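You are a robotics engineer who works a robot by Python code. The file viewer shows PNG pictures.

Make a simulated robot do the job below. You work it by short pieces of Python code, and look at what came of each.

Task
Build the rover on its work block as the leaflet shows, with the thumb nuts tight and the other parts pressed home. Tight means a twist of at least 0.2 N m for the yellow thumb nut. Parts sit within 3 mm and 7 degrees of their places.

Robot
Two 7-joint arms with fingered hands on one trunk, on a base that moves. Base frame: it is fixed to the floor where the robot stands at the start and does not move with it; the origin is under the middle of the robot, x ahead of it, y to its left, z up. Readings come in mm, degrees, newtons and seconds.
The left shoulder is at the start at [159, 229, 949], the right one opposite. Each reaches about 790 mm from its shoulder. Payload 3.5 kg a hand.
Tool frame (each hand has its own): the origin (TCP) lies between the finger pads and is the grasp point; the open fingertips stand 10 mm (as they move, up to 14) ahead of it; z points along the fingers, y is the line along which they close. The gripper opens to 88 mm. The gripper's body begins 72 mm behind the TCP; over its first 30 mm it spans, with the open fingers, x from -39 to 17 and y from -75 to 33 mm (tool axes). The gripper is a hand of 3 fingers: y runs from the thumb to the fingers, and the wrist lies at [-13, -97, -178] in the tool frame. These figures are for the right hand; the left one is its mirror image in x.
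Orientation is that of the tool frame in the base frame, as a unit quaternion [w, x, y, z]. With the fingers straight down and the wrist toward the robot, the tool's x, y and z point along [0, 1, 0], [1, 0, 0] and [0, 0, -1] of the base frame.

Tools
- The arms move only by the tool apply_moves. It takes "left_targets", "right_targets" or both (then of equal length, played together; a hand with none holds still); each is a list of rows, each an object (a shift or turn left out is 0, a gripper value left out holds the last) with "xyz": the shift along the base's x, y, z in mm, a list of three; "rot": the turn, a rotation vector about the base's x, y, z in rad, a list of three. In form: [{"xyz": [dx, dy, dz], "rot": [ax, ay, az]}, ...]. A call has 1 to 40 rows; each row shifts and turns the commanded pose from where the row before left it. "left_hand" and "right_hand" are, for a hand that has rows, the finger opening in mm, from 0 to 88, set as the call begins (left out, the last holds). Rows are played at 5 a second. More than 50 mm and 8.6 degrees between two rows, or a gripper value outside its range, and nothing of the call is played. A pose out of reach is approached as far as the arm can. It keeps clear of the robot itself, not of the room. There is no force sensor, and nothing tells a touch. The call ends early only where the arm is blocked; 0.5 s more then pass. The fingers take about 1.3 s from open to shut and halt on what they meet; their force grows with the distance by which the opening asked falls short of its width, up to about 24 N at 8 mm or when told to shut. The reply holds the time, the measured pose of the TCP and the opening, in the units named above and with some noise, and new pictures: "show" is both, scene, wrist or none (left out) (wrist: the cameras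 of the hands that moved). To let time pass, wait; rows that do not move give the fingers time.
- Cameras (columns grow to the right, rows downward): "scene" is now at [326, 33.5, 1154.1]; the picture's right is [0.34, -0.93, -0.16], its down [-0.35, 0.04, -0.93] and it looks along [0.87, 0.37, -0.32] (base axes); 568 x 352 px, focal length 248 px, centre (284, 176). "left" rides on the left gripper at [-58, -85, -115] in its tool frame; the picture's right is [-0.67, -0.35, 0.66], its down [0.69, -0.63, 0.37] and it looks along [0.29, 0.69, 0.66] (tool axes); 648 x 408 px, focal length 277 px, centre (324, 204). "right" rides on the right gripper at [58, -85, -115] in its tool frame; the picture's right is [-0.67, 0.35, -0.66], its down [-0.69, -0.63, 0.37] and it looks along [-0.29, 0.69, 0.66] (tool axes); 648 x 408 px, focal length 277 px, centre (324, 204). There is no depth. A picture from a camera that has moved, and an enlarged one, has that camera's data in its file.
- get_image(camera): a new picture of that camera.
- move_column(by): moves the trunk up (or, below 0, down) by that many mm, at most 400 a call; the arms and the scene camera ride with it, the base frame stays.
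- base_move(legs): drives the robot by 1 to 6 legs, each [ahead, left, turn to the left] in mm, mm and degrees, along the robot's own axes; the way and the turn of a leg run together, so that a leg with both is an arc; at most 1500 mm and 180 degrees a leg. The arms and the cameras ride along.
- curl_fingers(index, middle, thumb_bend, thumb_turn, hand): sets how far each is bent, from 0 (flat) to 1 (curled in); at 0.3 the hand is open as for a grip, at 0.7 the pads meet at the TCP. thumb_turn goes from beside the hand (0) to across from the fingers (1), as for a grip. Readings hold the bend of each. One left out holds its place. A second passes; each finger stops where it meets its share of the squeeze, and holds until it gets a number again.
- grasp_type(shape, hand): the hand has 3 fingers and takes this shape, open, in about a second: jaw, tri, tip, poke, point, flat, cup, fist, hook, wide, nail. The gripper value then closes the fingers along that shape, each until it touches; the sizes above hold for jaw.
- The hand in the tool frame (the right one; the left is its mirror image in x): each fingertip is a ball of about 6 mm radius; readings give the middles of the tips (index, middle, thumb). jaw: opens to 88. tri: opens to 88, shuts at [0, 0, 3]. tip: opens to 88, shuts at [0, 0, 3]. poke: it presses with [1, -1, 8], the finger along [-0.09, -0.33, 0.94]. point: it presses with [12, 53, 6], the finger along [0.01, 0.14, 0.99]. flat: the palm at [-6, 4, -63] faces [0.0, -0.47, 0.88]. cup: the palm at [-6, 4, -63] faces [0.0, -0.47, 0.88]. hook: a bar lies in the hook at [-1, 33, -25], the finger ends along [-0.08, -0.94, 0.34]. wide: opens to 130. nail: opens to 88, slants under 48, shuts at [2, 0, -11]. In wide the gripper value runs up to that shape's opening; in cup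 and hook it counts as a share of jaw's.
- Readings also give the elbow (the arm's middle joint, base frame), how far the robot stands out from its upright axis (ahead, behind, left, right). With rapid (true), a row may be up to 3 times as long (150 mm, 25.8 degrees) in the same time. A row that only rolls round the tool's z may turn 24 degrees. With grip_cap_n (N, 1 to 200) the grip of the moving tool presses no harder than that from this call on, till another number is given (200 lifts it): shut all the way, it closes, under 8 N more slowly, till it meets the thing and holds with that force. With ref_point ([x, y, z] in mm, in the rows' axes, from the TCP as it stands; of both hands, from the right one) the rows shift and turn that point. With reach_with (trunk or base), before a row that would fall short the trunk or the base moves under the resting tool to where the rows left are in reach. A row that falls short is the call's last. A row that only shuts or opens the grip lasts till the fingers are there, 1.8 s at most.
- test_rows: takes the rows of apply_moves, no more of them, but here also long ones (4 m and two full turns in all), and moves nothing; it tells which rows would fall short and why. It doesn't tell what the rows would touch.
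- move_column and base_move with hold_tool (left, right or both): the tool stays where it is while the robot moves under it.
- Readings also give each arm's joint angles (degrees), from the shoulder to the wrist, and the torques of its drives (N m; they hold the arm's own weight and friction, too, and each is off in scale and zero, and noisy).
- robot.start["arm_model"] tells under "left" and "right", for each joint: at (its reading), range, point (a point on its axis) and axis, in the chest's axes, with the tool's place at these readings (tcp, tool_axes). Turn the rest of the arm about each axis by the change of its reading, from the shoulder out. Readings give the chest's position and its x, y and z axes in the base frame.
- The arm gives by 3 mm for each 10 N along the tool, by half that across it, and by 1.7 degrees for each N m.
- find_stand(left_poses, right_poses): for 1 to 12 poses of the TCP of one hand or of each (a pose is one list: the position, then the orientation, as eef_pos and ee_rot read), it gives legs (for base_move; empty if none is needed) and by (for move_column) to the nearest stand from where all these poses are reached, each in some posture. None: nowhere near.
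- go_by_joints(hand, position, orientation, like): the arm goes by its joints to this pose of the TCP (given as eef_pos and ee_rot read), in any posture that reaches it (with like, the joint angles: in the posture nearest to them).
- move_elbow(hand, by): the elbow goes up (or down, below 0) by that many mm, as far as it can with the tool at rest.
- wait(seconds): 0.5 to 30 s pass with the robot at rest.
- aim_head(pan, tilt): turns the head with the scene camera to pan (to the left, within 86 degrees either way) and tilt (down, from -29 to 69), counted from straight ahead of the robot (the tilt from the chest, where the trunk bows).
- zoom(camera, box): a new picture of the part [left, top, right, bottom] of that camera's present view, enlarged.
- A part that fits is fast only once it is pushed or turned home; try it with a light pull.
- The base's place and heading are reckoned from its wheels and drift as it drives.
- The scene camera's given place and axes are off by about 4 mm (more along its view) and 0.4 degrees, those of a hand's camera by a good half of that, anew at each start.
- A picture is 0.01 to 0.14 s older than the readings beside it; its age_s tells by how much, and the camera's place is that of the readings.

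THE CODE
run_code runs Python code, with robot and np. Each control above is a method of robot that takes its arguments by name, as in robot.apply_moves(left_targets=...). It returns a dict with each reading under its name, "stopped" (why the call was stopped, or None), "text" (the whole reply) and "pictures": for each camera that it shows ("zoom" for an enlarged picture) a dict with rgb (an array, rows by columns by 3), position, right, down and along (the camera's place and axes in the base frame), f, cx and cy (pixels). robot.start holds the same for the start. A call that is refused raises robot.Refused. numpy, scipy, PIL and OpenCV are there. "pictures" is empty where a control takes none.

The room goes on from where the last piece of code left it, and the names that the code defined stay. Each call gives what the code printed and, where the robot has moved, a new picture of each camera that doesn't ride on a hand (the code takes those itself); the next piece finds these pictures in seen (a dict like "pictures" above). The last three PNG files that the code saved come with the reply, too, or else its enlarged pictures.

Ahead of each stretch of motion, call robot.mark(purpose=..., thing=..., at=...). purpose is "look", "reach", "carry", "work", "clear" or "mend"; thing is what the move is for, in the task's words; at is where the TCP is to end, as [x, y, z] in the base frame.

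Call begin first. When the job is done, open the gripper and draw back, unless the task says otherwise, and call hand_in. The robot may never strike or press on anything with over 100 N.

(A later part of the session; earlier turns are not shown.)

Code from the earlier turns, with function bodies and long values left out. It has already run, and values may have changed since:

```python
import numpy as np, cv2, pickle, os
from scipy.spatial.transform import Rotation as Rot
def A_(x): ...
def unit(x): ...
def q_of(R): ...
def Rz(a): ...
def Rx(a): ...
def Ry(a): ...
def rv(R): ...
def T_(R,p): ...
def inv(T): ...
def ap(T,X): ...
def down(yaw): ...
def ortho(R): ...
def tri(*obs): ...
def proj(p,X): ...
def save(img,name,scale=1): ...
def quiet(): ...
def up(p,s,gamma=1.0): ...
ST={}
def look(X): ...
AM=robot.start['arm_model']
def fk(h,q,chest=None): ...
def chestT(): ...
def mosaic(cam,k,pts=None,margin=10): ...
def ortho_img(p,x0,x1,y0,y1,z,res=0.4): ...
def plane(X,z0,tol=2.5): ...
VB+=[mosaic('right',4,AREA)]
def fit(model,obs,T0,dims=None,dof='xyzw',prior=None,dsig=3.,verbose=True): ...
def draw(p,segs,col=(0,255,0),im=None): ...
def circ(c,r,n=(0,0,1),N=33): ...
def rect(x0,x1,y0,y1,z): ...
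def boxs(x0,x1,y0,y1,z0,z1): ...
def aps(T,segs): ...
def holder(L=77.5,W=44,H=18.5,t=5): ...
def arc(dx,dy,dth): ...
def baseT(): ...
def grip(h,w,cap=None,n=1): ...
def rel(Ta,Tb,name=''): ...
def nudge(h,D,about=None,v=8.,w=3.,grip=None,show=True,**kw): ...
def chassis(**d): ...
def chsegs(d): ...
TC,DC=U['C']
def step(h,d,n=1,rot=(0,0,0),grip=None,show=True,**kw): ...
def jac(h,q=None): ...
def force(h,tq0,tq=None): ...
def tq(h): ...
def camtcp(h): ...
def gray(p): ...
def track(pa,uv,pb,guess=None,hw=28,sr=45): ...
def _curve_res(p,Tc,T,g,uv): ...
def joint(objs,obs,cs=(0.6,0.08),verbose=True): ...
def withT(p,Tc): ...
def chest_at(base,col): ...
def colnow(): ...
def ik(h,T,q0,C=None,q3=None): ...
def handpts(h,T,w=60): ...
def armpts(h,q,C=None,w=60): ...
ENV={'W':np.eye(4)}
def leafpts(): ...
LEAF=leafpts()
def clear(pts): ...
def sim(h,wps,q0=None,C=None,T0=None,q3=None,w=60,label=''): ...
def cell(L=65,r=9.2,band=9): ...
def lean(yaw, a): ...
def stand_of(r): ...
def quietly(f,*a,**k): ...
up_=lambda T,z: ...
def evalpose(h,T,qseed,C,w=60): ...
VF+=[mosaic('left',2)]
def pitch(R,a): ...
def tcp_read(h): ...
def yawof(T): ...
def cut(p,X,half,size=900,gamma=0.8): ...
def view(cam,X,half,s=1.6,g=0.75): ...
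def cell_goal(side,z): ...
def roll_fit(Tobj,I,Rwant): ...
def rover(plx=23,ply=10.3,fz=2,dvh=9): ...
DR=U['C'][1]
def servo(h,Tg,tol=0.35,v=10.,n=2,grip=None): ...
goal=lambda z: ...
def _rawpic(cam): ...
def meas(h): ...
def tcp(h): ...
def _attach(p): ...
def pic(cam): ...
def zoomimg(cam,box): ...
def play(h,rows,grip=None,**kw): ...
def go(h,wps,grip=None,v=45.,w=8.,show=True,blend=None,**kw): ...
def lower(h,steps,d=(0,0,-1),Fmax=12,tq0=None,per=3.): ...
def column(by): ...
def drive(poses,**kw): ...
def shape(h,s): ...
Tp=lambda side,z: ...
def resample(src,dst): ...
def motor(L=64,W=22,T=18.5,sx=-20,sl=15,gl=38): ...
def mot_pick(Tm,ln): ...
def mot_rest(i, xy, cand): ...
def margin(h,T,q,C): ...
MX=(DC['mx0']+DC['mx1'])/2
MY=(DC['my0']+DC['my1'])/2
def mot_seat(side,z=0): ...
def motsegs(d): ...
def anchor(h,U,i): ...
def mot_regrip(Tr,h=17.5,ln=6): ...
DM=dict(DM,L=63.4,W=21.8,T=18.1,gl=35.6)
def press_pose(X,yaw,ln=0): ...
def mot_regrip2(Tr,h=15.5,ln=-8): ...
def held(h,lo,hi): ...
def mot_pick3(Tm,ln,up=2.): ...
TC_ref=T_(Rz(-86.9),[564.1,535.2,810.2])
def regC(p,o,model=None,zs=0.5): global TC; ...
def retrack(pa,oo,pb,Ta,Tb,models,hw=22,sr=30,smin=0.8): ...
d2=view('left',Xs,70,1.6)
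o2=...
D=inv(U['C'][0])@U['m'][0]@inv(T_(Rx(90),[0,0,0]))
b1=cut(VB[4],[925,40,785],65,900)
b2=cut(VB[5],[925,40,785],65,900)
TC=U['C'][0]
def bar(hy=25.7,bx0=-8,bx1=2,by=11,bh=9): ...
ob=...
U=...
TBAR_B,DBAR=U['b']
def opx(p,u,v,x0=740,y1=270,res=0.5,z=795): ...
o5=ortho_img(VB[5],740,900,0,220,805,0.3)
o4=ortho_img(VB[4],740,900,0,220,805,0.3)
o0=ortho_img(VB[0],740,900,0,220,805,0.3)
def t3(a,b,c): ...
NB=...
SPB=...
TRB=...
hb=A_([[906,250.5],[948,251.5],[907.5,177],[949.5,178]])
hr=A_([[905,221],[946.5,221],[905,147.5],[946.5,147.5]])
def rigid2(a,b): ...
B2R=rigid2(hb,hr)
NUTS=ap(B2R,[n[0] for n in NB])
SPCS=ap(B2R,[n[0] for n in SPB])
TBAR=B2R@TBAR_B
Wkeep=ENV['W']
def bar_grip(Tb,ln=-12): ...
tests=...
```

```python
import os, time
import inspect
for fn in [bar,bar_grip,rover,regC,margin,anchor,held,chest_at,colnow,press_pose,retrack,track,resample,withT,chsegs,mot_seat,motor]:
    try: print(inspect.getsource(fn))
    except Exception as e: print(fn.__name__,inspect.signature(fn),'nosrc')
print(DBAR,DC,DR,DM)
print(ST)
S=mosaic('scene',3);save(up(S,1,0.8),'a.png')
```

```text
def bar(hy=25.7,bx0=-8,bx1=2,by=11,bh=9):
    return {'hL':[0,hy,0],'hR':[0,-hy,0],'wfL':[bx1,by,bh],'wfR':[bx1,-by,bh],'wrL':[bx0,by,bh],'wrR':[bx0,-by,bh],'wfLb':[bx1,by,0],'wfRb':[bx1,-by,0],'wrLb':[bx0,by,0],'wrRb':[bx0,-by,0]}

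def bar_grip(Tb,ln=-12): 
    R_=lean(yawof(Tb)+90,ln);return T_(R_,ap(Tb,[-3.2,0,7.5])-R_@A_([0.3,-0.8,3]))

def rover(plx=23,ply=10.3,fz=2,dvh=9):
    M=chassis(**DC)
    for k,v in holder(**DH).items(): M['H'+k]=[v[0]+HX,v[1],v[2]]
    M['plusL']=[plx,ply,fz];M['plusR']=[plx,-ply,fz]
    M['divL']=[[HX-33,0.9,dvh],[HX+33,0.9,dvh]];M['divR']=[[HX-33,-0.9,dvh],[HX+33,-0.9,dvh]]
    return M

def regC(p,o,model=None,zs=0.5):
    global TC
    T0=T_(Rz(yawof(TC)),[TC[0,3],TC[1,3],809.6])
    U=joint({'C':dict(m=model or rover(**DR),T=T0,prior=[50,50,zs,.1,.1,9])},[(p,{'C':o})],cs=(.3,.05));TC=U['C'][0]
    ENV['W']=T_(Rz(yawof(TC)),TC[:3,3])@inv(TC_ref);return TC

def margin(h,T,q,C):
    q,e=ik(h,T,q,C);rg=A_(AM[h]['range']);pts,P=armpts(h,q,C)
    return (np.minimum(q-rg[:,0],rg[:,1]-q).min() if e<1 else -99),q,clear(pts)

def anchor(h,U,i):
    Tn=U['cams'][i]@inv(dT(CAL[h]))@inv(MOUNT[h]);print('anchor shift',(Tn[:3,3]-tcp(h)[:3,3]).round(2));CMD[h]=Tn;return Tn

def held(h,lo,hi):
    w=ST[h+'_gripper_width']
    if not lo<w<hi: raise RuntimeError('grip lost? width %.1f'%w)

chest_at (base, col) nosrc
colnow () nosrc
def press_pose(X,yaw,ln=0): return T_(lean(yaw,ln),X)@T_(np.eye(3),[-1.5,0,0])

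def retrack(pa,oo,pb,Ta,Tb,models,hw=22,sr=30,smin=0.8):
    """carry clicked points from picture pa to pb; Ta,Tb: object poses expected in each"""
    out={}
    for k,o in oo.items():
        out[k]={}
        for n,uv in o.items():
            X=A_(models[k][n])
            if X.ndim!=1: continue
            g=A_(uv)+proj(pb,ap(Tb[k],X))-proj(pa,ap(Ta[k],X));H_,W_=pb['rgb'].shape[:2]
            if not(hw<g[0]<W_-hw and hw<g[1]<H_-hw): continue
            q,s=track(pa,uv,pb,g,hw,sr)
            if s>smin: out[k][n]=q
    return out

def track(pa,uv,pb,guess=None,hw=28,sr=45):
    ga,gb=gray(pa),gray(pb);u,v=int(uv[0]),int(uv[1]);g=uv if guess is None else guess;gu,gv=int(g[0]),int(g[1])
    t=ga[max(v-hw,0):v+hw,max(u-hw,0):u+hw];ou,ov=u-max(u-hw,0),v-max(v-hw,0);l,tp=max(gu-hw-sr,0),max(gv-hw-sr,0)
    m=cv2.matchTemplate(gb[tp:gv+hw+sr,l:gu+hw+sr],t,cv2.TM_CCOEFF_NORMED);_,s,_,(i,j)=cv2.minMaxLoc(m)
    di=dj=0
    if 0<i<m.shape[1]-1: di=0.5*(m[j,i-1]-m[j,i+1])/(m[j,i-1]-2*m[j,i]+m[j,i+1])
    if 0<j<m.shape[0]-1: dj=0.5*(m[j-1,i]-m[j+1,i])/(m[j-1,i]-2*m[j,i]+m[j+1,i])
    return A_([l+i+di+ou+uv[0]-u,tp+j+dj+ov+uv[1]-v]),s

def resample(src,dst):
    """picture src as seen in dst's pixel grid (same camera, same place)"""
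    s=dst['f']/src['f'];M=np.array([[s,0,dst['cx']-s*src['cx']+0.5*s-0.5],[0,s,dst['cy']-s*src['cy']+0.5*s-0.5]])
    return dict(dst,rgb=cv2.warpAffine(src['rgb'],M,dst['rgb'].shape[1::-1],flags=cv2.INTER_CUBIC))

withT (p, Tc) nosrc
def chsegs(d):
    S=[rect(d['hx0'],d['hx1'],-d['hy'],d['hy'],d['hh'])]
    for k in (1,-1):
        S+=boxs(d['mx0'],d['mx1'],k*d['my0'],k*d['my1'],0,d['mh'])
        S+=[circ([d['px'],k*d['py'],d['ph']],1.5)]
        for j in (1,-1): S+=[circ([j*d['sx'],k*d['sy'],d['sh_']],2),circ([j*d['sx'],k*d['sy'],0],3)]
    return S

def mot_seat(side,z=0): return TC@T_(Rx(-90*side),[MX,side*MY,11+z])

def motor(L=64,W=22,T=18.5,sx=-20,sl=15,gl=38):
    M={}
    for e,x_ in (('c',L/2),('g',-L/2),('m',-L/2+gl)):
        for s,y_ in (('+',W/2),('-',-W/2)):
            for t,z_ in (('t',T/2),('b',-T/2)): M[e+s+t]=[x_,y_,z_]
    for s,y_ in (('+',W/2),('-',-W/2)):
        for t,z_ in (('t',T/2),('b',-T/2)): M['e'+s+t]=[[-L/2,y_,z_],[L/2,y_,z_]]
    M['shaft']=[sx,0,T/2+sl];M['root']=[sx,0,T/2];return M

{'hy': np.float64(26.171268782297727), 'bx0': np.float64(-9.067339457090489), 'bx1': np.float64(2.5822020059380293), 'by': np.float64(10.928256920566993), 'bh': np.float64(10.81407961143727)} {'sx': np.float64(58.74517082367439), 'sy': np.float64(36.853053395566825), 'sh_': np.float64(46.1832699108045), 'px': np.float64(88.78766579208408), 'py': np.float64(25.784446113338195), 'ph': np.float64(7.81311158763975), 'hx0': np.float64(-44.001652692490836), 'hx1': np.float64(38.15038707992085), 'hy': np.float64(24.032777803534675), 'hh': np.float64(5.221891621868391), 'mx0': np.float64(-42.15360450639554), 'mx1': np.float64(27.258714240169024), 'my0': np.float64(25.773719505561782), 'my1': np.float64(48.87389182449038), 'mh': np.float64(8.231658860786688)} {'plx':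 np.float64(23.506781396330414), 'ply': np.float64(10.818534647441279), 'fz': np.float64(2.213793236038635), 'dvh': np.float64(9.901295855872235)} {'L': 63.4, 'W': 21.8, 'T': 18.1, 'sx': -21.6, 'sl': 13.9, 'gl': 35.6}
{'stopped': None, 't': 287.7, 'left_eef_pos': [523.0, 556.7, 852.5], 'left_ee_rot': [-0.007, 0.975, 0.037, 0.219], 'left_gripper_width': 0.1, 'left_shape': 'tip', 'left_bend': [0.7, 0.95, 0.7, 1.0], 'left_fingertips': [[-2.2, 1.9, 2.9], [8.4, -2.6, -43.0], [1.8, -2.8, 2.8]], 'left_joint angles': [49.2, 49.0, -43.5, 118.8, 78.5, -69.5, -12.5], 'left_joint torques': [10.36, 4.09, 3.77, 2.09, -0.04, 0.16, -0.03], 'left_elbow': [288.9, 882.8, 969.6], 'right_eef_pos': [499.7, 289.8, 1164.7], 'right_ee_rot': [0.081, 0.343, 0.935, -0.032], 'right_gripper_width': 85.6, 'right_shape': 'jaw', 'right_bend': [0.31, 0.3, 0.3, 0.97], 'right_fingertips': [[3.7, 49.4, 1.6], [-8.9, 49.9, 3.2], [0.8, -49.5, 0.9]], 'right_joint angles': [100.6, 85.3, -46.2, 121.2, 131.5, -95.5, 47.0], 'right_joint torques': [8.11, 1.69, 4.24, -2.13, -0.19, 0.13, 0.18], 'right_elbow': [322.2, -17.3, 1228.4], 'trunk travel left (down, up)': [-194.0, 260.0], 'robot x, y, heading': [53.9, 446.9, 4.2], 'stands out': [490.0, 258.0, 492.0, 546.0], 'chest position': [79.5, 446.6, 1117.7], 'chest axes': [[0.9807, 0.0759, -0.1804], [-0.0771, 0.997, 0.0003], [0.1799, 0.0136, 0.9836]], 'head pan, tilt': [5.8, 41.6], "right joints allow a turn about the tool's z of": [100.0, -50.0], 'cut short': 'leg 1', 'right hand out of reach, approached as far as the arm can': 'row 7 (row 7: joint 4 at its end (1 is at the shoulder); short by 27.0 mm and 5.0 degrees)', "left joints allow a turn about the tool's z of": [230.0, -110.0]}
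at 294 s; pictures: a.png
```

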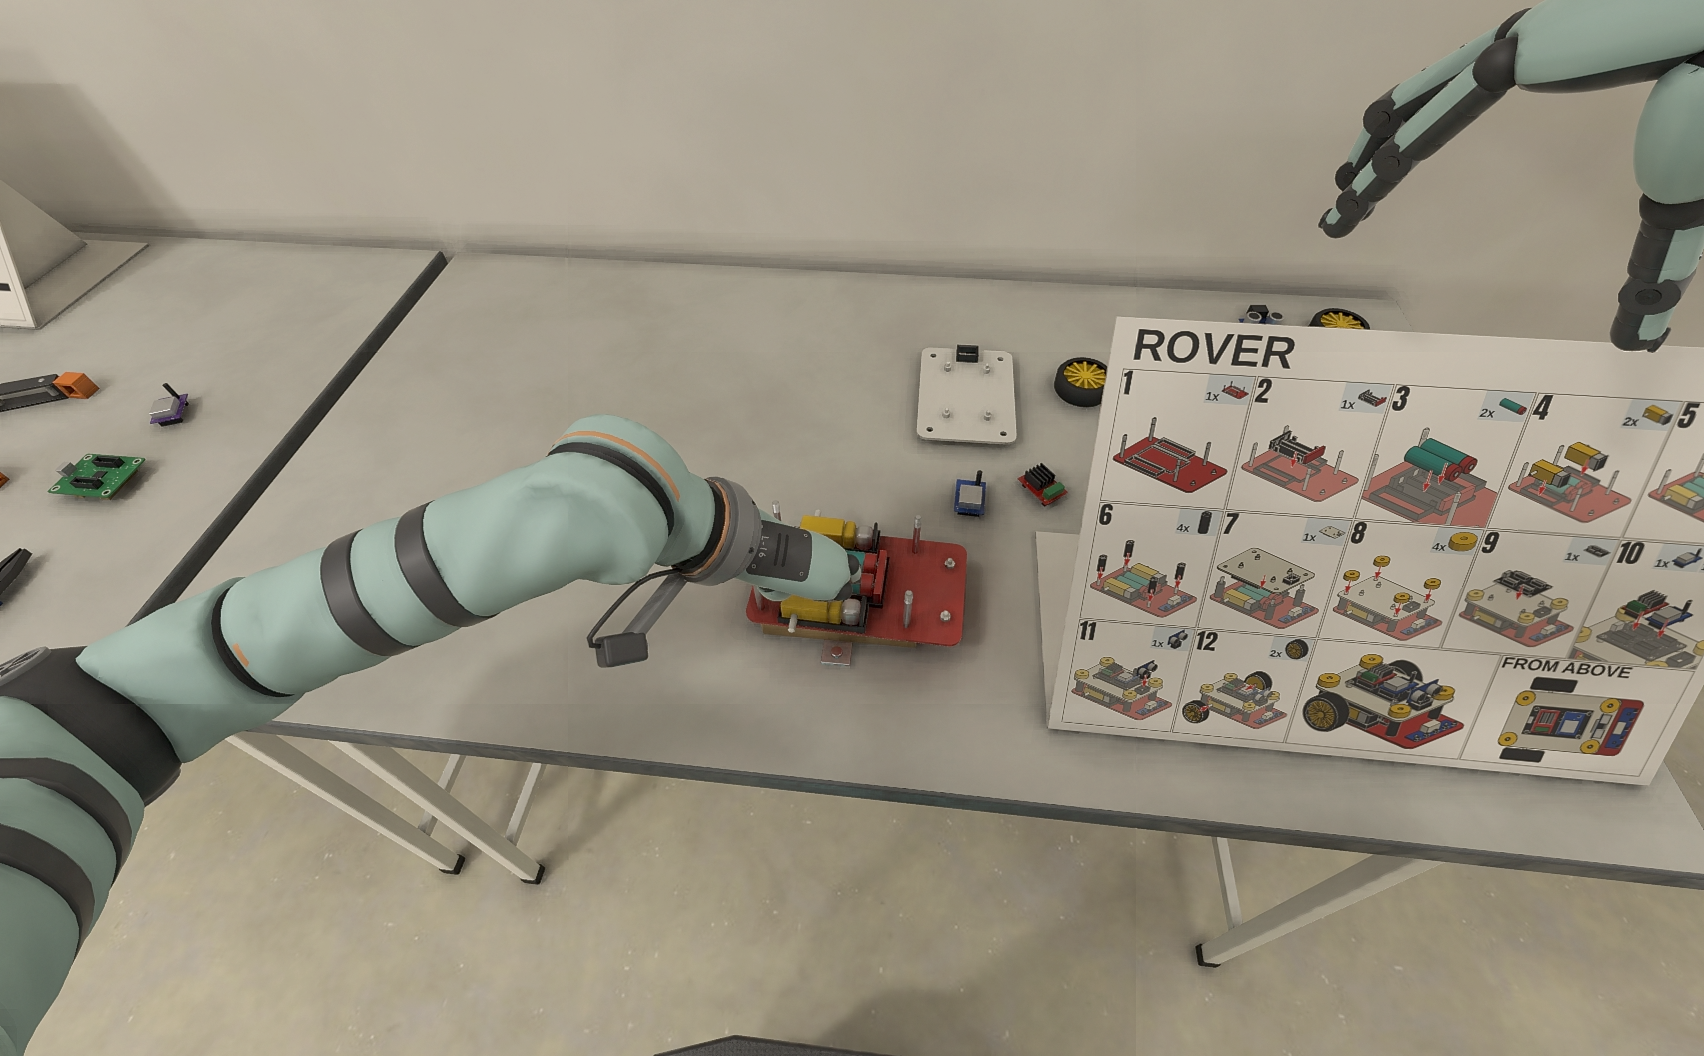

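```python
import dis
for c in (0,50,100,155,200,300,400):
    C=chest_at((0,0,0),c);print(c,C[:3,3],np.degrees(rv(C[:3,:3])),ap(C,AM['left']['point'][1]))
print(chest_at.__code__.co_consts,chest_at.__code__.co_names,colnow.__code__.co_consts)
print(inv(baseT())@chestT())
for h in ('left','right'):
    print(h,AM[h])
print(robot.start['chest position'],robot.start['chest axes'],robot.start['trunk travel left (down, up)'])
print([(v['cam'],v['rgb'].shape,np.round(v['position'])) for v in VB])
save(up(VB[0],0.7,0.8),'a.png')
```

```text
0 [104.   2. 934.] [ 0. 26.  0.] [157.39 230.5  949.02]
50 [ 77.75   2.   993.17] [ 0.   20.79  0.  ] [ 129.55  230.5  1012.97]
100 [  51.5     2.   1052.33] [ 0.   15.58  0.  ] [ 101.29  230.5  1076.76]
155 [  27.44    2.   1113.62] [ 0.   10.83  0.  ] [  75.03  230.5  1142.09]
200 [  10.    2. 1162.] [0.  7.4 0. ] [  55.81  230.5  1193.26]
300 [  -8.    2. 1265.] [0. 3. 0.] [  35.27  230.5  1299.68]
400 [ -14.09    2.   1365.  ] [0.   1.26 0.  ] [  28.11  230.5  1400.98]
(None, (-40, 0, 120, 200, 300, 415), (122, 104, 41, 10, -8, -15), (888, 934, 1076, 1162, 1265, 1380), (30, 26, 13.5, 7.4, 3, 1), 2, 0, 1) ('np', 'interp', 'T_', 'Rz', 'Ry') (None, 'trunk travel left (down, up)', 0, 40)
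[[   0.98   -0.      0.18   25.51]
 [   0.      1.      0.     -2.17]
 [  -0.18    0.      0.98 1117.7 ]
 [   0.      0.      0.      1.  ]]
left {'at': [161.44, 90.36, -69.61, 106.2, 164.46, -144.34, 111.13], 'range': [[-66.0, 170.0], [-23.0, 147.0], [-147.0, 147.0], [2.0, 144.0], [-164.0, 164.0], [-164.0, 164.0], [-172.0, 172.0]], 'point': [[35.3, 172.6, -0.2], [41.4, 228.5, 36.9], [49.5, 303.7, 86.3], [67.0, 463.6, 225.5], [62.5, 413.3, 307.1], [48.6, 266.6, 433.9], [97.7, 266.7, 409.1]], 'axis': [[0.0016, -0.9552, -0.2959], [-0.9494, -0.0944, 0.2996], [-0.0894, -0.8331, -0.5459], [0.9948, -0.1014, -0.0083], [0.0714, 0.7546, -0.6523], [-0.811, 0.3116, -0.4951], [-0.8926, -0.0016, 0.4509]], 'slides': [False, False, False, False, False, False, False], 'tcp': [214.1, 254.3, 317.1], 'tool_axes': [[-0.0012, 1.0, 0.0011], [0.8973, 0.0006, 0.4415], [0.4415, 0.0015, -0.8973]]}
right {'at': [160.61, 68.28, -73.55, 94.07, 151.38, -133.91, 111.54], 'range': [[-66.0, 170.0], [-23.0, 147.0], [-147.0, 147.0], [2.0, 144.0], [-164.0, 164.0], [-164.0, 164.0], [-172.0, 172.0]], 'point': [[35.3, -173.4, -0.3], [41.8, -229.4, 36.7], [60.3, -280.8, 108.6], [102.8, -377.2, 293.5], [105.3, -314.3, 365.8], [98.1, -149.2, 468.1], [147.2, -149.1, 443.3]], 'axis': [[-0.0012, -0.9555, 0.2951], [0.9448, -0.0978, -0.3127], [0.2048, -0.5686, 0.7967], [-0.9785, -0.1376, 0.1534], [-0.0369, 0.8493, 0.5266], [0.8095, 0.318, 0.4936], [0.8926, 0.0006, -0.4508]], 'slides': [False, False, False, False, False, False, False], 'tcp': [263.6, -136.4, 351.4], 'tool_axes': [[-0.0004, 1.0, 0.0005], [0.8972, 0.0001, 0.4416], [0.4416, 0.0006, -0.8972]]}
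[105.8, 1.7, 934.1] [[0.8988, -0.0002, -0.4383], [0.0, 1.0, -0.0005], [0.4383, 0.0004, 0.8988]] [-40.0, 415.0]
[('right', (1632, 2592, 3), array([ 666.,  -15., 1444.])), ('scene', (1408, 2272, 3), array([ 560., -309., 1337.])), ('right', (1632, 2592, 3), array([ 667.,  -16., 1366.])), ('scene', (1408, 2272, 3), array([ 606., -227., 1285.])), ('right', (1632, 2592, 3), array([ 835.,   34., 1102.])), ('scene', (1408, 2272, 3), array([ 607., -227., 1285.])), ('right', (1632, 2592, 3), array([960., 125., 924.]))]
at 294 s; pictures: a.png
```

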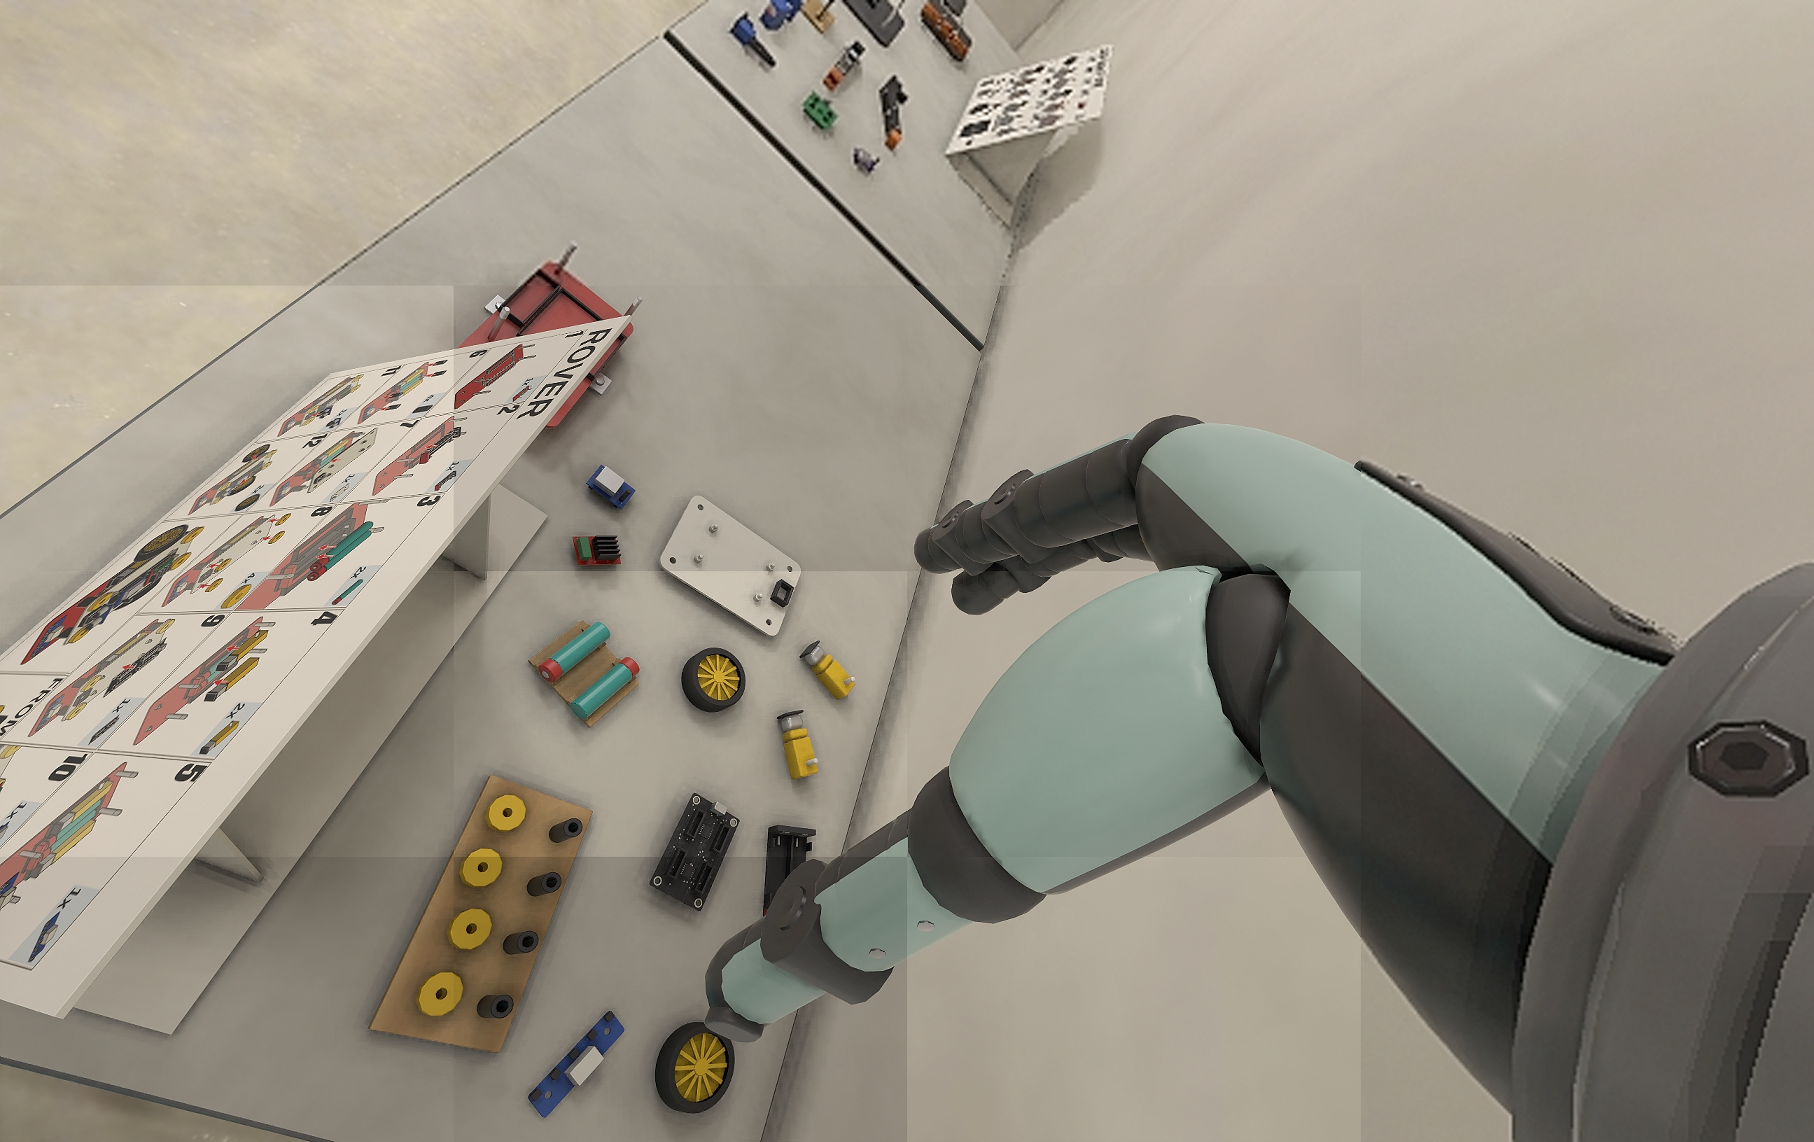

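```python
src='''
def _rod(a,t):
    K=np.array([[0,-a[2],a[1]],[a[2],0,-a[0]],[-a[1],a[0],0]]);return np.eye(3)+np.sin(t)[:,None,None]*K+(1-np.cos(t))[:,None,None]*(K@K)
def bfk(h,q):
    m=AM[h];N=len(q);R=np.tile(np.eye(3),(N,1,1));t=np.zeros((N,3));P=[];Ax=[]
    for i in range(7):
        a=unit(m['axis'][i]);p=A_(m['point'][i]);w=R@p+t;P.append(w);Ax.append(R@a)
        R=R@_rod(a,np.radians(q[:,i]-m['at'][i]));t=w-R@p
    return R@ortho(A_(m['tool_axes']).T),R@A_(m['tcp'])+t,np.stack(P,1),np.stack(Ax,1)
def bik(h,Tc,q0,its=25):
    """Tc: (N,4,4) tool poses in the chest frame; joint 3 held"""
    q=A_(q0).copy();fr=[0,1,3,4,5,6]
    for it in range(its):
        R,t,P,Ax=bfk(h,q);e=np.c_[Tc[:,:3,3]-t,200*Rot.from_matrix(Tc[:,:3,:3]@R.transpose(0,2,1)).as_rotvec()]
        J=np.concatenate([np.cross(Ax,t[:,None]-P),200*Ax],2)[:,fr]*np.pi/180
        dq=np.linalg.solve(J@J.transpose(0,2,1)+0.02*np.eye(6),J@e[...,None])[...,0]
        q[:,fr]+=dq*np.minimum(1,20/np.abs(dq).max(1))[:,None]
    return q,np.linalg.norm(e,axis=1)
def bwrist(h,Tc,q3):
    """all-new IK: arm to the wrist point, then both wrist branches; gives the one with the larger margin"""
    N=len(Tc);m=AM[h];Tt=T_(ortho(A_(m['tool_axes']).T),A_(m['tcp']));wl=ap(inv(Tt),m['point'][5]);W=Tc[:,:3,:3]@wl+Tc[:,:3,3]
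    q=np.tile(A_([40,40,q3,80,0,-50,0.]),(N,1));fr=[0,1,3]
    for it in range(20):
        R,t,P,Ax=bfk(h,q);e=W-P[:,5];J=np.cross(Ax,P[:,5:6]-P)[:,fr]*np.pi/180
        dq=np.linalg.solve(J@J.transpose(0,2,1)+0.05*np.eye(3),J@e[...,None])[...,0];q[:,fr]+=dq*np.minimum(1,20/np.abs(dq).max(1))[:,None];q[:,3]=np.maximum(q[:,3],-5)
    out=[]
    for s in ((0,-60,0),(0,60,0),(120,-60,0),(120,60,0),(-120,-60,0),(-120,60,0)):
        q_=q.copy();q_[:,4:]=s;q_,e=bik(h,Tc,q_,16);q_[:,4:]=(q_[:,4:]+180)%360-180;out.append((q_,e))
    return out
from scipy.spatial import cKDTree
_LT=cKDTree(LEAF)
def bclear(h,q,C,w=40):
    """C (N,4,4) chest in the ref frame: leaf, wall clearance, and the points"""
    R,t,P,Ax=bfk(h,q);L=handpts(h,np.eye(4),w);X=np.stack([R@p+t for p,r in L],1);r=[r for p,r in L];W=X[:,0]
    ts=np.linspace(0,1,7);X=np.concatenate([X]+[(P[:,1]+(P[:,3]-P[:,1])*a)[:,None] for a in ts]+[(P[:,3]+(W-P[:,3])*a)[:,None] for a in ts],1);r=A_(r+[60]*7+list(56-12*ts))
    X=np.einsum('nij,nkj->nki',C[:,:3,:3],X)+C[:,None,:3,3]
    dl=(_LT.query(X.reshape(-1,3))[0].reshape(len(q),-1)-r).min(1);dw=((1092-0.072*X[...,1])-X[...,0]-r).min(1)
    return dl,dw,X
def bmargin(h,q,e):
    rg=A_(AM[h]['range']);return np.where(e<1,np.minimum(q-rg[:,0],rg[:,1]-q).min(1),-99)
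def chest_at(base,col):
    cs=(-40,0,120,155,200,300,415);f=lambda v:np.interp(col,cs,v)
    return T_(Rz(base[2]),[base[0],base[1],0])@T_(Ry(f((30,26,13.5,10.4,7.4,3,1))),[f((122,104,41,25.5,10,-8,-15)),0,f((888,934,1076,1117.7,1162,1265,1380))])
def evalst(h,stands,T,q3):
    C=A_([chest_at(s[:3],s[3]) for s in stands]);Tc=np.linalg.inv(C)@T;best=None
    for q,e in bwrist(h,Tc,q3):
        m=bmargin(h,q,e)
        if best is None: best=[m,q]
        else: k=m>best[0];best[0]=np.where(k,m,best[0]);best[1][k]=q[k]
    dl,dw,X=bclear(h,best[1],C);return best[0],dl,dw,best[1]
'''
open('lib15.py','w').write(src);exec(src)
t0=time.time()
TCr=TC_ref
Tb_place=TCr@T_(np.eye(3),[DC['px'],0,2])
P_={'barp':bar_grip(TBAR,0),'barq':bar_grip(Tb_place,0),
 'sp0':T_(down(-20),SPCS[0]),'sp3':T_(down(-20),SPCS[3]),'n0':T_(down(-60),NUTS[0]),'n3':T_(down(-60),NUTS[3]),
 'mb':T_(down(5),[926,184,798]),'wB':T_(down(-20),[1005,45,795]),'deck':T_(down(88),[835,452,793]),
 'stRR':T_(down(30),ap(TCr,[-58,-37,45])),'stFL':T_(down(30),ap(TCr,[58,37,45])),'mid':T_(down(3),ap(TCr,[0,0,45]))}
stands=[(436-0.0575*y-g,y,hd,c) for y in range(150,501,50) for g in (140,170) for hd in range(0,71,10) for c in (180,220,260,300)]
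res={}
for q3 in (-45,-75):
    for k,T in P_.items(): res[k,q3]=evalst('right',stands,T,q3)
print(time.time()-t0)
sc={k:np.maximum(*[np.minimum(res[k,q3][0]*2,np.minimum(res[k,q3][1],res[k,q3][2])) for q3 in (-45,-75)]) for k in P_}
tot=np.min([sc[k] for k in P_ if k not in ('barp','wB')],0)
for i in np.argsort(-tot)[:14]: print(np.round(stands[i]),round(tot[i]),{k:round(sc[k][i]) for k in P_})
tot=np.min([sc[k] for k in P_],0);print()
for i in np.argsort(-tot)[:8]: print(np.round(stands[i]),round(tot[i]),{k:round(sc[k][i]) for k in P_})
```

```text
<string>:25: RuntimeWarning: divide by zero encountered in divide
24.4908185005188
[267. 500.  40. 300.] 4 {'barp': -198, 'barq': 21, 'sp0': 22, 'sp3': 30, 'n0': 4, 'n3': 18, 'mb': 70, 'wB': -198, 'deck': 87, 'stRR': 31, 'stFL': 11, 'mid': 27}
[237. 500.  40. 300.] 3 {'barp': -198, 'barq': 23, 'sp0': 20, 'sp3': 21, 'n0': 3, 'n3': 19, 'mb': 58, 'wB': -198, 'deck': 68, 'stRR': 31, 'stFL': 15, 'mid': 28}
[237. 500.  70. 300.] 1 {'barp': -198, 'barq': 10, 'sp0': 43, 'sp3': 40, 'n0': 43, 'n3': 47, 'mb': 81, 'wB': -198, 'deck': 110, 'stRR': 1, 'stFL': 2, 'mid': 2}
[267. 500.  30. 260.] 1 {'barp': -198, 'barq': 10, 'sp0': 9, 'sp3': 14, 'n0': 1, 'n3': 11, 'mb': 45, 'wB': -198, 'deck': 49, 'stRR': 26, 'stFL': 3, 'mid': 22}
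[270. 450.  30. 300.] 0 {'barp': -198, 'barq': 36, 'sp0': 11, 'sp3': 16, 'n0': 0, 'n3': 13, 'mb': 49, 'wB': -198, 'deck': 49, 'stRR': 31, 'stFL': 27, 'mid': 47}
[267. 500.  30. 300.] 0 {'barp': -198, 'barq': 28, 'sp0': 9, 'sp3': 13, 'n0': 0, 'n3': 10, 'mb': 46, 'wB': -198, 'deck': 52, 'stRR': 40, 'stFL': 20, 'mid': 37}
[237. 500.  50. 300.] 0 {'barp': -198, 'barq': 17, 'sp0': 13, 'sp3': 33, 'n0': 0, 'n3': 23, 'mb': 83, 'wB': -198, 'deck': 98, 'stRR': 21, 'stFL': 8, 'mid': 9}
[270. 450.  40. 300.] 0 {'barp': -198, 'barq': 30, 'sp0': 28, 'sp3': 24, 'n0': 0, 'n3': 19, 'mb': 79, 'wB': 40, 'deck': 83, 'stRR': 47, 'stFL': 2, 'mid': 42}
[279. 300.  30. 300.] -1 {'barp': -198, 'barq': 31, 'sp0': 16, 'sp3': 20, 'n0': -1, 'n3': 1, 'mb': 51, 'wB': 40, 'deck': 33, 'stRR': 0, 'stFL': 27, 'mid': 10}
[267. 500.  50. 300.] -1 {'barp': -198, 'barq': 16, 'sp0': 23, 'sp3': 43, 'n0': 3, 'n3': 7, 'mb': 80, 'wB': -198, 'deck': 116, 'stRR': 22, 'stFL': -1, 'mid': 18}
[240. 450.  40. 300.] -2 {'barp': -198, 'barq': 32, 'sp0': 21, 'sp3': 23, 'n0': -2, 'n3': 21, 'mb': 62, 'wB': -198, 'deck': 67, 'stRR': 47, 'stFL': 6, 'mid': 43}
[240. 450.  30. 300.] -3 {'barp': -198, 'barq': 36, 'sp0': 3, 'sp3': 8, 'n0': -3, 'n3': 6, 'mb': 34, 'wB': -198, 'deck': 34, 'stRR': 46, 'stFL': 27, 'mid': 55}
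[252. 250.  30. 260.] -3 {'barp': 10, 'barq': 28, 'sp0': 9, 'sp3': 14, 'n0': -1, 'n3': -3, 'mb': 31, 'wB': 29, 'deck': 4, 'stRR': 3, 'stFL': -1, 'mid': 12}
[270. 450.  30. 260.] -4 {'barp': -198, 'barq': 22, 'sp0': 11, 'sp3': 16, 'n0': -3, 'n3': 13, 'mb': 48, 'wB': 29, 'deck': 41, 'stRR': 16, 'stFL': -4, 'mid': 39}

[252. 250.  30. 260.] -3 {'barp': 10, 'barq': 28, 'sp0': 9, 'sp3': 14, 'n0': -1, 'n3': -3, 'mb': 31, 'wB': 29, 'deck': 4, 'stRR': 3, 'stFL': -1, 'mid': 12}
[279. 300.  30. 260.] -4 {'barp': 34, 'barq': 26, 'sp0': 17, 'sp3': 20, 'n0': 8, 'n3': -3, 'mb': 49, 'wB': 40, 'deck': 22, 'stRR': -4, 'stFL': 2, 'mid': 7}
[276. 350.  30. 260.] -4 {'barp': 34, 'barq': 36, 'sp0': 15, 'sp3': 18, 'n0': -4, 'n3': 9, 'mb': 50, 'wB': 40, 'deck': 28, 'stRR': -2, 'stFL': -1, 'mid': 14}
[284. 200.  30. 260.] -5 {'barp': 31, 'barq': 7, 'sp0': 24, 'sp3': 24, 'n0': 9, 'n3': -5, 'mb': 35, 'wB': 40, 'deck': 12, 'stRR': 10, 'stFL': 3, 'mid': 6}
[273. 400.  40. 300.] -7 {'barp': 45, 'barq': 36, 'sp0': 29, 'sp3': 25, 'n0': -7, 'n3': 18, 'mb': 81, 'wB': 40, 'deck': 75, 'stRR': 35, 'stFL': -5, 'mid': 49}
[284. 200.  40. 300.] -8 {'barp': 56, 'barq': 27, 'sp0': 27, 'sp3': 39, 'n0': 28, 'n3': 0, 'mb': 77, 'wB': 40, 'deck': 44, 'stRR': 22, 'stFL': -8, 'mid': 13}
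[254. 200.  40. 300.] -8 {'barp': 19, 'barq': 36, 'sp0': 29, 'sp3': 32, 'n0': 15, 'n3': -8, 'mb': 64, 'wB': 40, 'deck': 16, 'stRR': 33, 'stFL': -2, 'mid': 20}
[276. 350.  40. 300.] -8 {'barp': 59, 'barq': 36, 'sp0': 30, 'sp3': 34, 'n0': 2, 'n3': 10, 'mb': 82, 'wB': 40, 'deck': 68, 'stRR': 26, 'stFL': -8, 'mid': 38}
at 294 s; pictures: none, as the robot has not moved
```

```python
def evalmulti(h,stands,Ts,q3s=(-45,-75)):
    C1=A_([chest_at(s[:3],s[3]) for s in stands]);C=np.concatenate([C1]*len(Ts));Tw=np.concatenate([np.tile(T,(len(stands),1,1)) for T in Ts]);Tc=np.linalg.inv(C)@Tw;out=[]
    for q3 in q3s:
        best=None
        for q,e in bwrist(h,Tc,q3)[::1]:
            m=bmargin(h,q,e)
            if best is None: best=[m,q]
            else: k=m>best[0];best[0]=np.where(k,m,best[0]);best[1][k]=q[k]
        dl,dw,X=bclear(h,best[1],C);out.append(np.c_[best[0],dl,dw,best[1]].reshape(len(Ts),len(stands),-1))
    return A_(out)   # q3, pose, stand, (margin, leaf, wall, q)
def score(E): return np.minimum(E[...,0]*3,np.minimum(E[...,1],E[...,2]))
YW=range(-180,180,30)
def opts(X,yaws=YW,pt=(0,)): return [T_(pitch(down(y),p),X) for y in yaws for p in pt]
def flip(T): return [T,T@T_(Rz(180),[0,0,0])]
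PP={'barp':flip(bar_grip(TBAR,0)),'barq':flip(bar_grip(Tb_place,0)),'sp0':opts(SPCS[0]),'sp3':opts(SPCS[3]),'n0':opts(NUTS[0]),'n3':opts(NUTS[3]),
 'mb':opts([926,184,798],(5,185)),'wB':opts([1005,45,795],range(-180,180,60)),'deck':opts([835,452,793],(88,-92)),'stRR':opts(ap(TCr,[-58,-37,45])),'stFL':opts(ap(TCr,[58,37,45]))}
RES={}
for h,hds,ys in (('right',(20,35,50,65),range(250,551,75)),('left',(-30,-45,-60,-75),range(125,426,75))):
    stands=[(436-0.0575*y-g,y,hd,c) for y in ys for g in (140,) for hd in hds for c in (220,280,340)]
    E={k:evalmulti(h,stands,v) for k,v in PP.items()};RES[h]=(stands,E)
    sc={k:score(e).max((0,1)) for k,e in E.items()};tot=np.min([sc[k] for k in PP],0)
    print(h)
    for i in np.argsort(-tot)[:8]:
        print(np.round(stands[i]),round(tot[i]),{k:(round(sc[k][i]),int(round(yawof(PP[k][score(E[k])[:,:,i].max(0).argmax()])-90))) for k in PP})
```

```text
right
[273. 400.  65. 280.] 46 {'barp': (59, -112), 'barq': (46, -177), 'sp0': (141, -150), 'sp3': (137, -120), 'n0': (138, -180), 'n3': (117, -120), 'mb': (89, 5), 'wB': (47, -60), 'deck': (131, 88), 'stRR': (82, -180), 'stFL': (70, -120)}
[282. 250.  65. 280.] 41 {'barp': (120, 68), 'barq': (41, -177), 'sp0': (138, -150), 'sp3': (139, -240), 'n0': (141, -210), 'n3': (129, -240), 'mb': (81, 5), 'wB': (47, -60), 'deck': (108, 88), 'stRR': (63, -180), 'stFL': (77, -150)}
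[282. 250.  65. 220.] 40 {'barp': (86, 68), 'barq': (47, -177), 'sp0': (103, -210), 'sp3': (103, -150), 'n0': (102, -240), 'n3': (104, -120), 'mb': (40, 5), 'wB': (47, -60), 'deck': (72, 88), 'stRR': (45, -210), 'stFL': (65, -180)}
[277. 325.  65. 220.] 40 {'barp': (69, 68), 'barq': (44, -177), 'sp0': (105, 90), 'sp3': (103, -120), 'n0': (102, -180), 'n3': (102, -120), 'mb': (40, 5), 'wB': (47, -60), 'deck': (82, 88), 'stRR': (50, -210), 'stFL': (66, -150)}
[277. 325.  65. 340.] 39 {'barp': (59, -112), 'barq': (39, -177), 'sp0': (153, -240), 'sp3': (137, -120), 'n0': (145, -180), 'n3': (117, -120), 'mb': (71, 5), 'wB': (47, -60), 'deck': (145, 88), 'stRR': (85, -150), 'stFL': (85, -150)}
[277. 325.  35. 280.] 36 {'barp': (52, -112), 'barq': (36, 3), 'sp0': (86, -240), 'sp3': (86, -120), 'n0': (74, -180), 'n3': (75, -150), 'mb': (68, 5), 'wB': (47, -60), 'deck': (45, 88), 'stRR': (38, 60), 'stFL': (42, -180)}
[277. 325.  50. 340.] 36 {'barp': (59, -112), 'barq': (36, 3), 'sp0': (139, -150), 'sp3': (131, -120), 'n0': (120, -180), 'n3': (112, -180), 'mb': (108, 5), 'wB': (47, -60), 'deck': (104, 88), 'stRR': (55, -90), 'stFL': (58, -180)}
[273. 400.  35. 280.] 36 {'barp': (43, -112), 'barq': (36, 3), 'sp0': (85, -150), 'sp3': (84, -120), 'n0': (73, -180), 'n3': (71, -150), 'mb': (66, 5), 'wB': (47, -60), 'deck': (54, 88), 'stRR': (45, 60), 'stFL': (46, -180)}
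left
[284. 200. -60. 280.] 46 {'barp': (72, -112), 'barq': (46, -177), 'sp0': (131, -120), 'sp3': (116, -90), 'n0': (123, -120), 'n3': (108, -90), 'mb': (96, 5), 'wB': (46, -60), 'deck': (130, -92), 'stRR': (68, -180), 'stFL': (82, -120)}
[280. 275. -75. 280.] 46 {'barp': (72, -112), 'barq': (46, -177), 'sp0': (139, -120), 'sp3': (129, -90), 'n0': (129, -150), 'n3': (122, -90), 'mb': (75, 5), 'wB': (46, -60), 'deck': (120, 88), 'stRR': (51, -210), 'stFL': (71, -150)}
[289. 125. -45. 280.] 44 {'barp': (65, -112), 'barq': (44, -177), 'sp0': (120, -90), 'sp3': (97, -90), 'n0': (104, -120), 'n3': (86, -90), 'mb': (99, 5), 'wB': (46, -60), 'deck': (115, -92), 'stRR': (103, -180), 'stFL': (86, -60)}
[284. 200. -75. 340.] 42 {'barp': (79, 68), 'barq': (42, -177), 'sp0': (157, -120), 'sp3': (157, -90), 'n0': (147, -210), 'n3': (125, -120), 'mb': (68, 5), 'wB': (46, -60), 'deck': (114, 88), 'stRR': (54, -240), 'stFL': (76, -180)}
[289. 125. -60. 340.] 41 {'barp': (72, -112), 'barq': (41, -177), 'sp0': (157, -120), 'sp3': (152, -90), 'n0': (140, -210), 'n3': (125, -120), 'mb': (109, 5), 'wB': (46, -60), 'deck': (100, -92), 'stRR': (72, -210), 'stFL': (80, -120)}
[289. 125. -60. 280.] 40 {'barp': (72, -112), 'barq': (40, 3), 'sp0': (140, -120), 'sp3': (127, -90), 'n0': (127, -150), 'n3': (120, -90), 'mb': (99, 5), 'wB': (50, 60), 'deck': (113, -92), 'stRR': (55, -210), 'stFL': (78, -150)}
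[289. 125. -45. 220.] 40 {'barp': (42, -112), 'barq': (40, -177), 'sp0': (87, -90), 'sp3': (63, -90), 'n0': (79, -90), 'n3': (56, -90), 'mb': (68, 5), 'wB': (46, -60), 'deck': (89, -92), 'stRR': (82, -180), 'stFL': (82, -120)}
[284. 200. -75. 280.] 37 {'barp': (76, 68), 'barq': (41, -177), 'sp0': (139, -120), 'sp3': (133, -120), 'n0': (135, -150), 'n3': (125, -120), 'mb': (47, 5), 'wB': (50, 60), 'deck': (114, 88), 'stRR': (37, -240), 'stFL': (71, -180)}
at 294 s; pictures: none, as the robot has not moved
```

```python
def pl(T): T=ENV['W']@T;return [float(x) for x in T[:3,3]]+q_of(T[:3,:3])
def fs(L=None,R=None):
    kw={}
    if L: kw['left_poses']=[pl(T) for T in L]
    if R: kw['right_poses']=[pl(T) for T in R]
    r=robot.find_stand(**kw);T=baseT()
    for a,b,t in (r.get('legs') or []):
        t_=np.radians(t);V=np.eye(2) if abs(t)<1e-6 else np.array([[np.sin(t_),-(1-np.cos(t_))],[1-np.cos(t_),np.sin(t_)]])/t_
        T=T@T_(Rz(t),np.r_[V@[a,b],0])
    T=inv(ENV['W'])@T
    print(r['text'][:200].replace('\n',' | '),'-> ref',T[:2,3].round(0),round(yawof(T)),'gap',round(436-0.0575*T[1,3]-T[0,3]),'col',colnow()+(r.get('by') or 0))
fs(R=[PP['barp'][0],T_(down(30),ap(TCr,[58,37,45]))])
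fs(R=[PP['barp'][1],T_(down(-60),[1005,45,795]),T_(down(88),[835,452,793])],L=[T_(down(-30),ap(TCr,[-58,37,45]))])
fs(R=[T_(down(0),[1040,400,800])],L=[T_(down(60),[500,900,850])])
fs(R=[T_(down(0),[1050,500,1000]),T_(down(-60),[1005,45,795])])
fs(L=[T_(down(-60),[1005,45,795]),T_(down(0),[1050,500,1000])])
```

```text
legs: [[225.0, -150.0, 0.0], [0.0, 0.0, 15.0]] | by: -100.0 -> ref [287. 310.] 18 gap 131 col 54.0
legs: [[225.0, -225.0, 0.0], [0.0, 0.0, 15.0]] | by: -100.0 -> ref [290. 235.] 18 gap 132 col 54.0
legs: [[225.0, 0.0, 0.0], [0.0, 0.0, 30.0]] | by: -100.0 -> ref [280. 459.] 33 gap 130 col 54.0
legs: [[225.0, 0.0, 0.0], [0.0, 0.0, 30.0]] | by: -100.0 -> ref [280. 459.] 33 gap 130 col 54.0
legs: [[225.0, -300.0, 0.0], [0.0, 0.0, -30.0]] | by: -100.0 -> ref [294. 160.] -27 gap 133 col 54.0
at 296 s; pictures: scene
```

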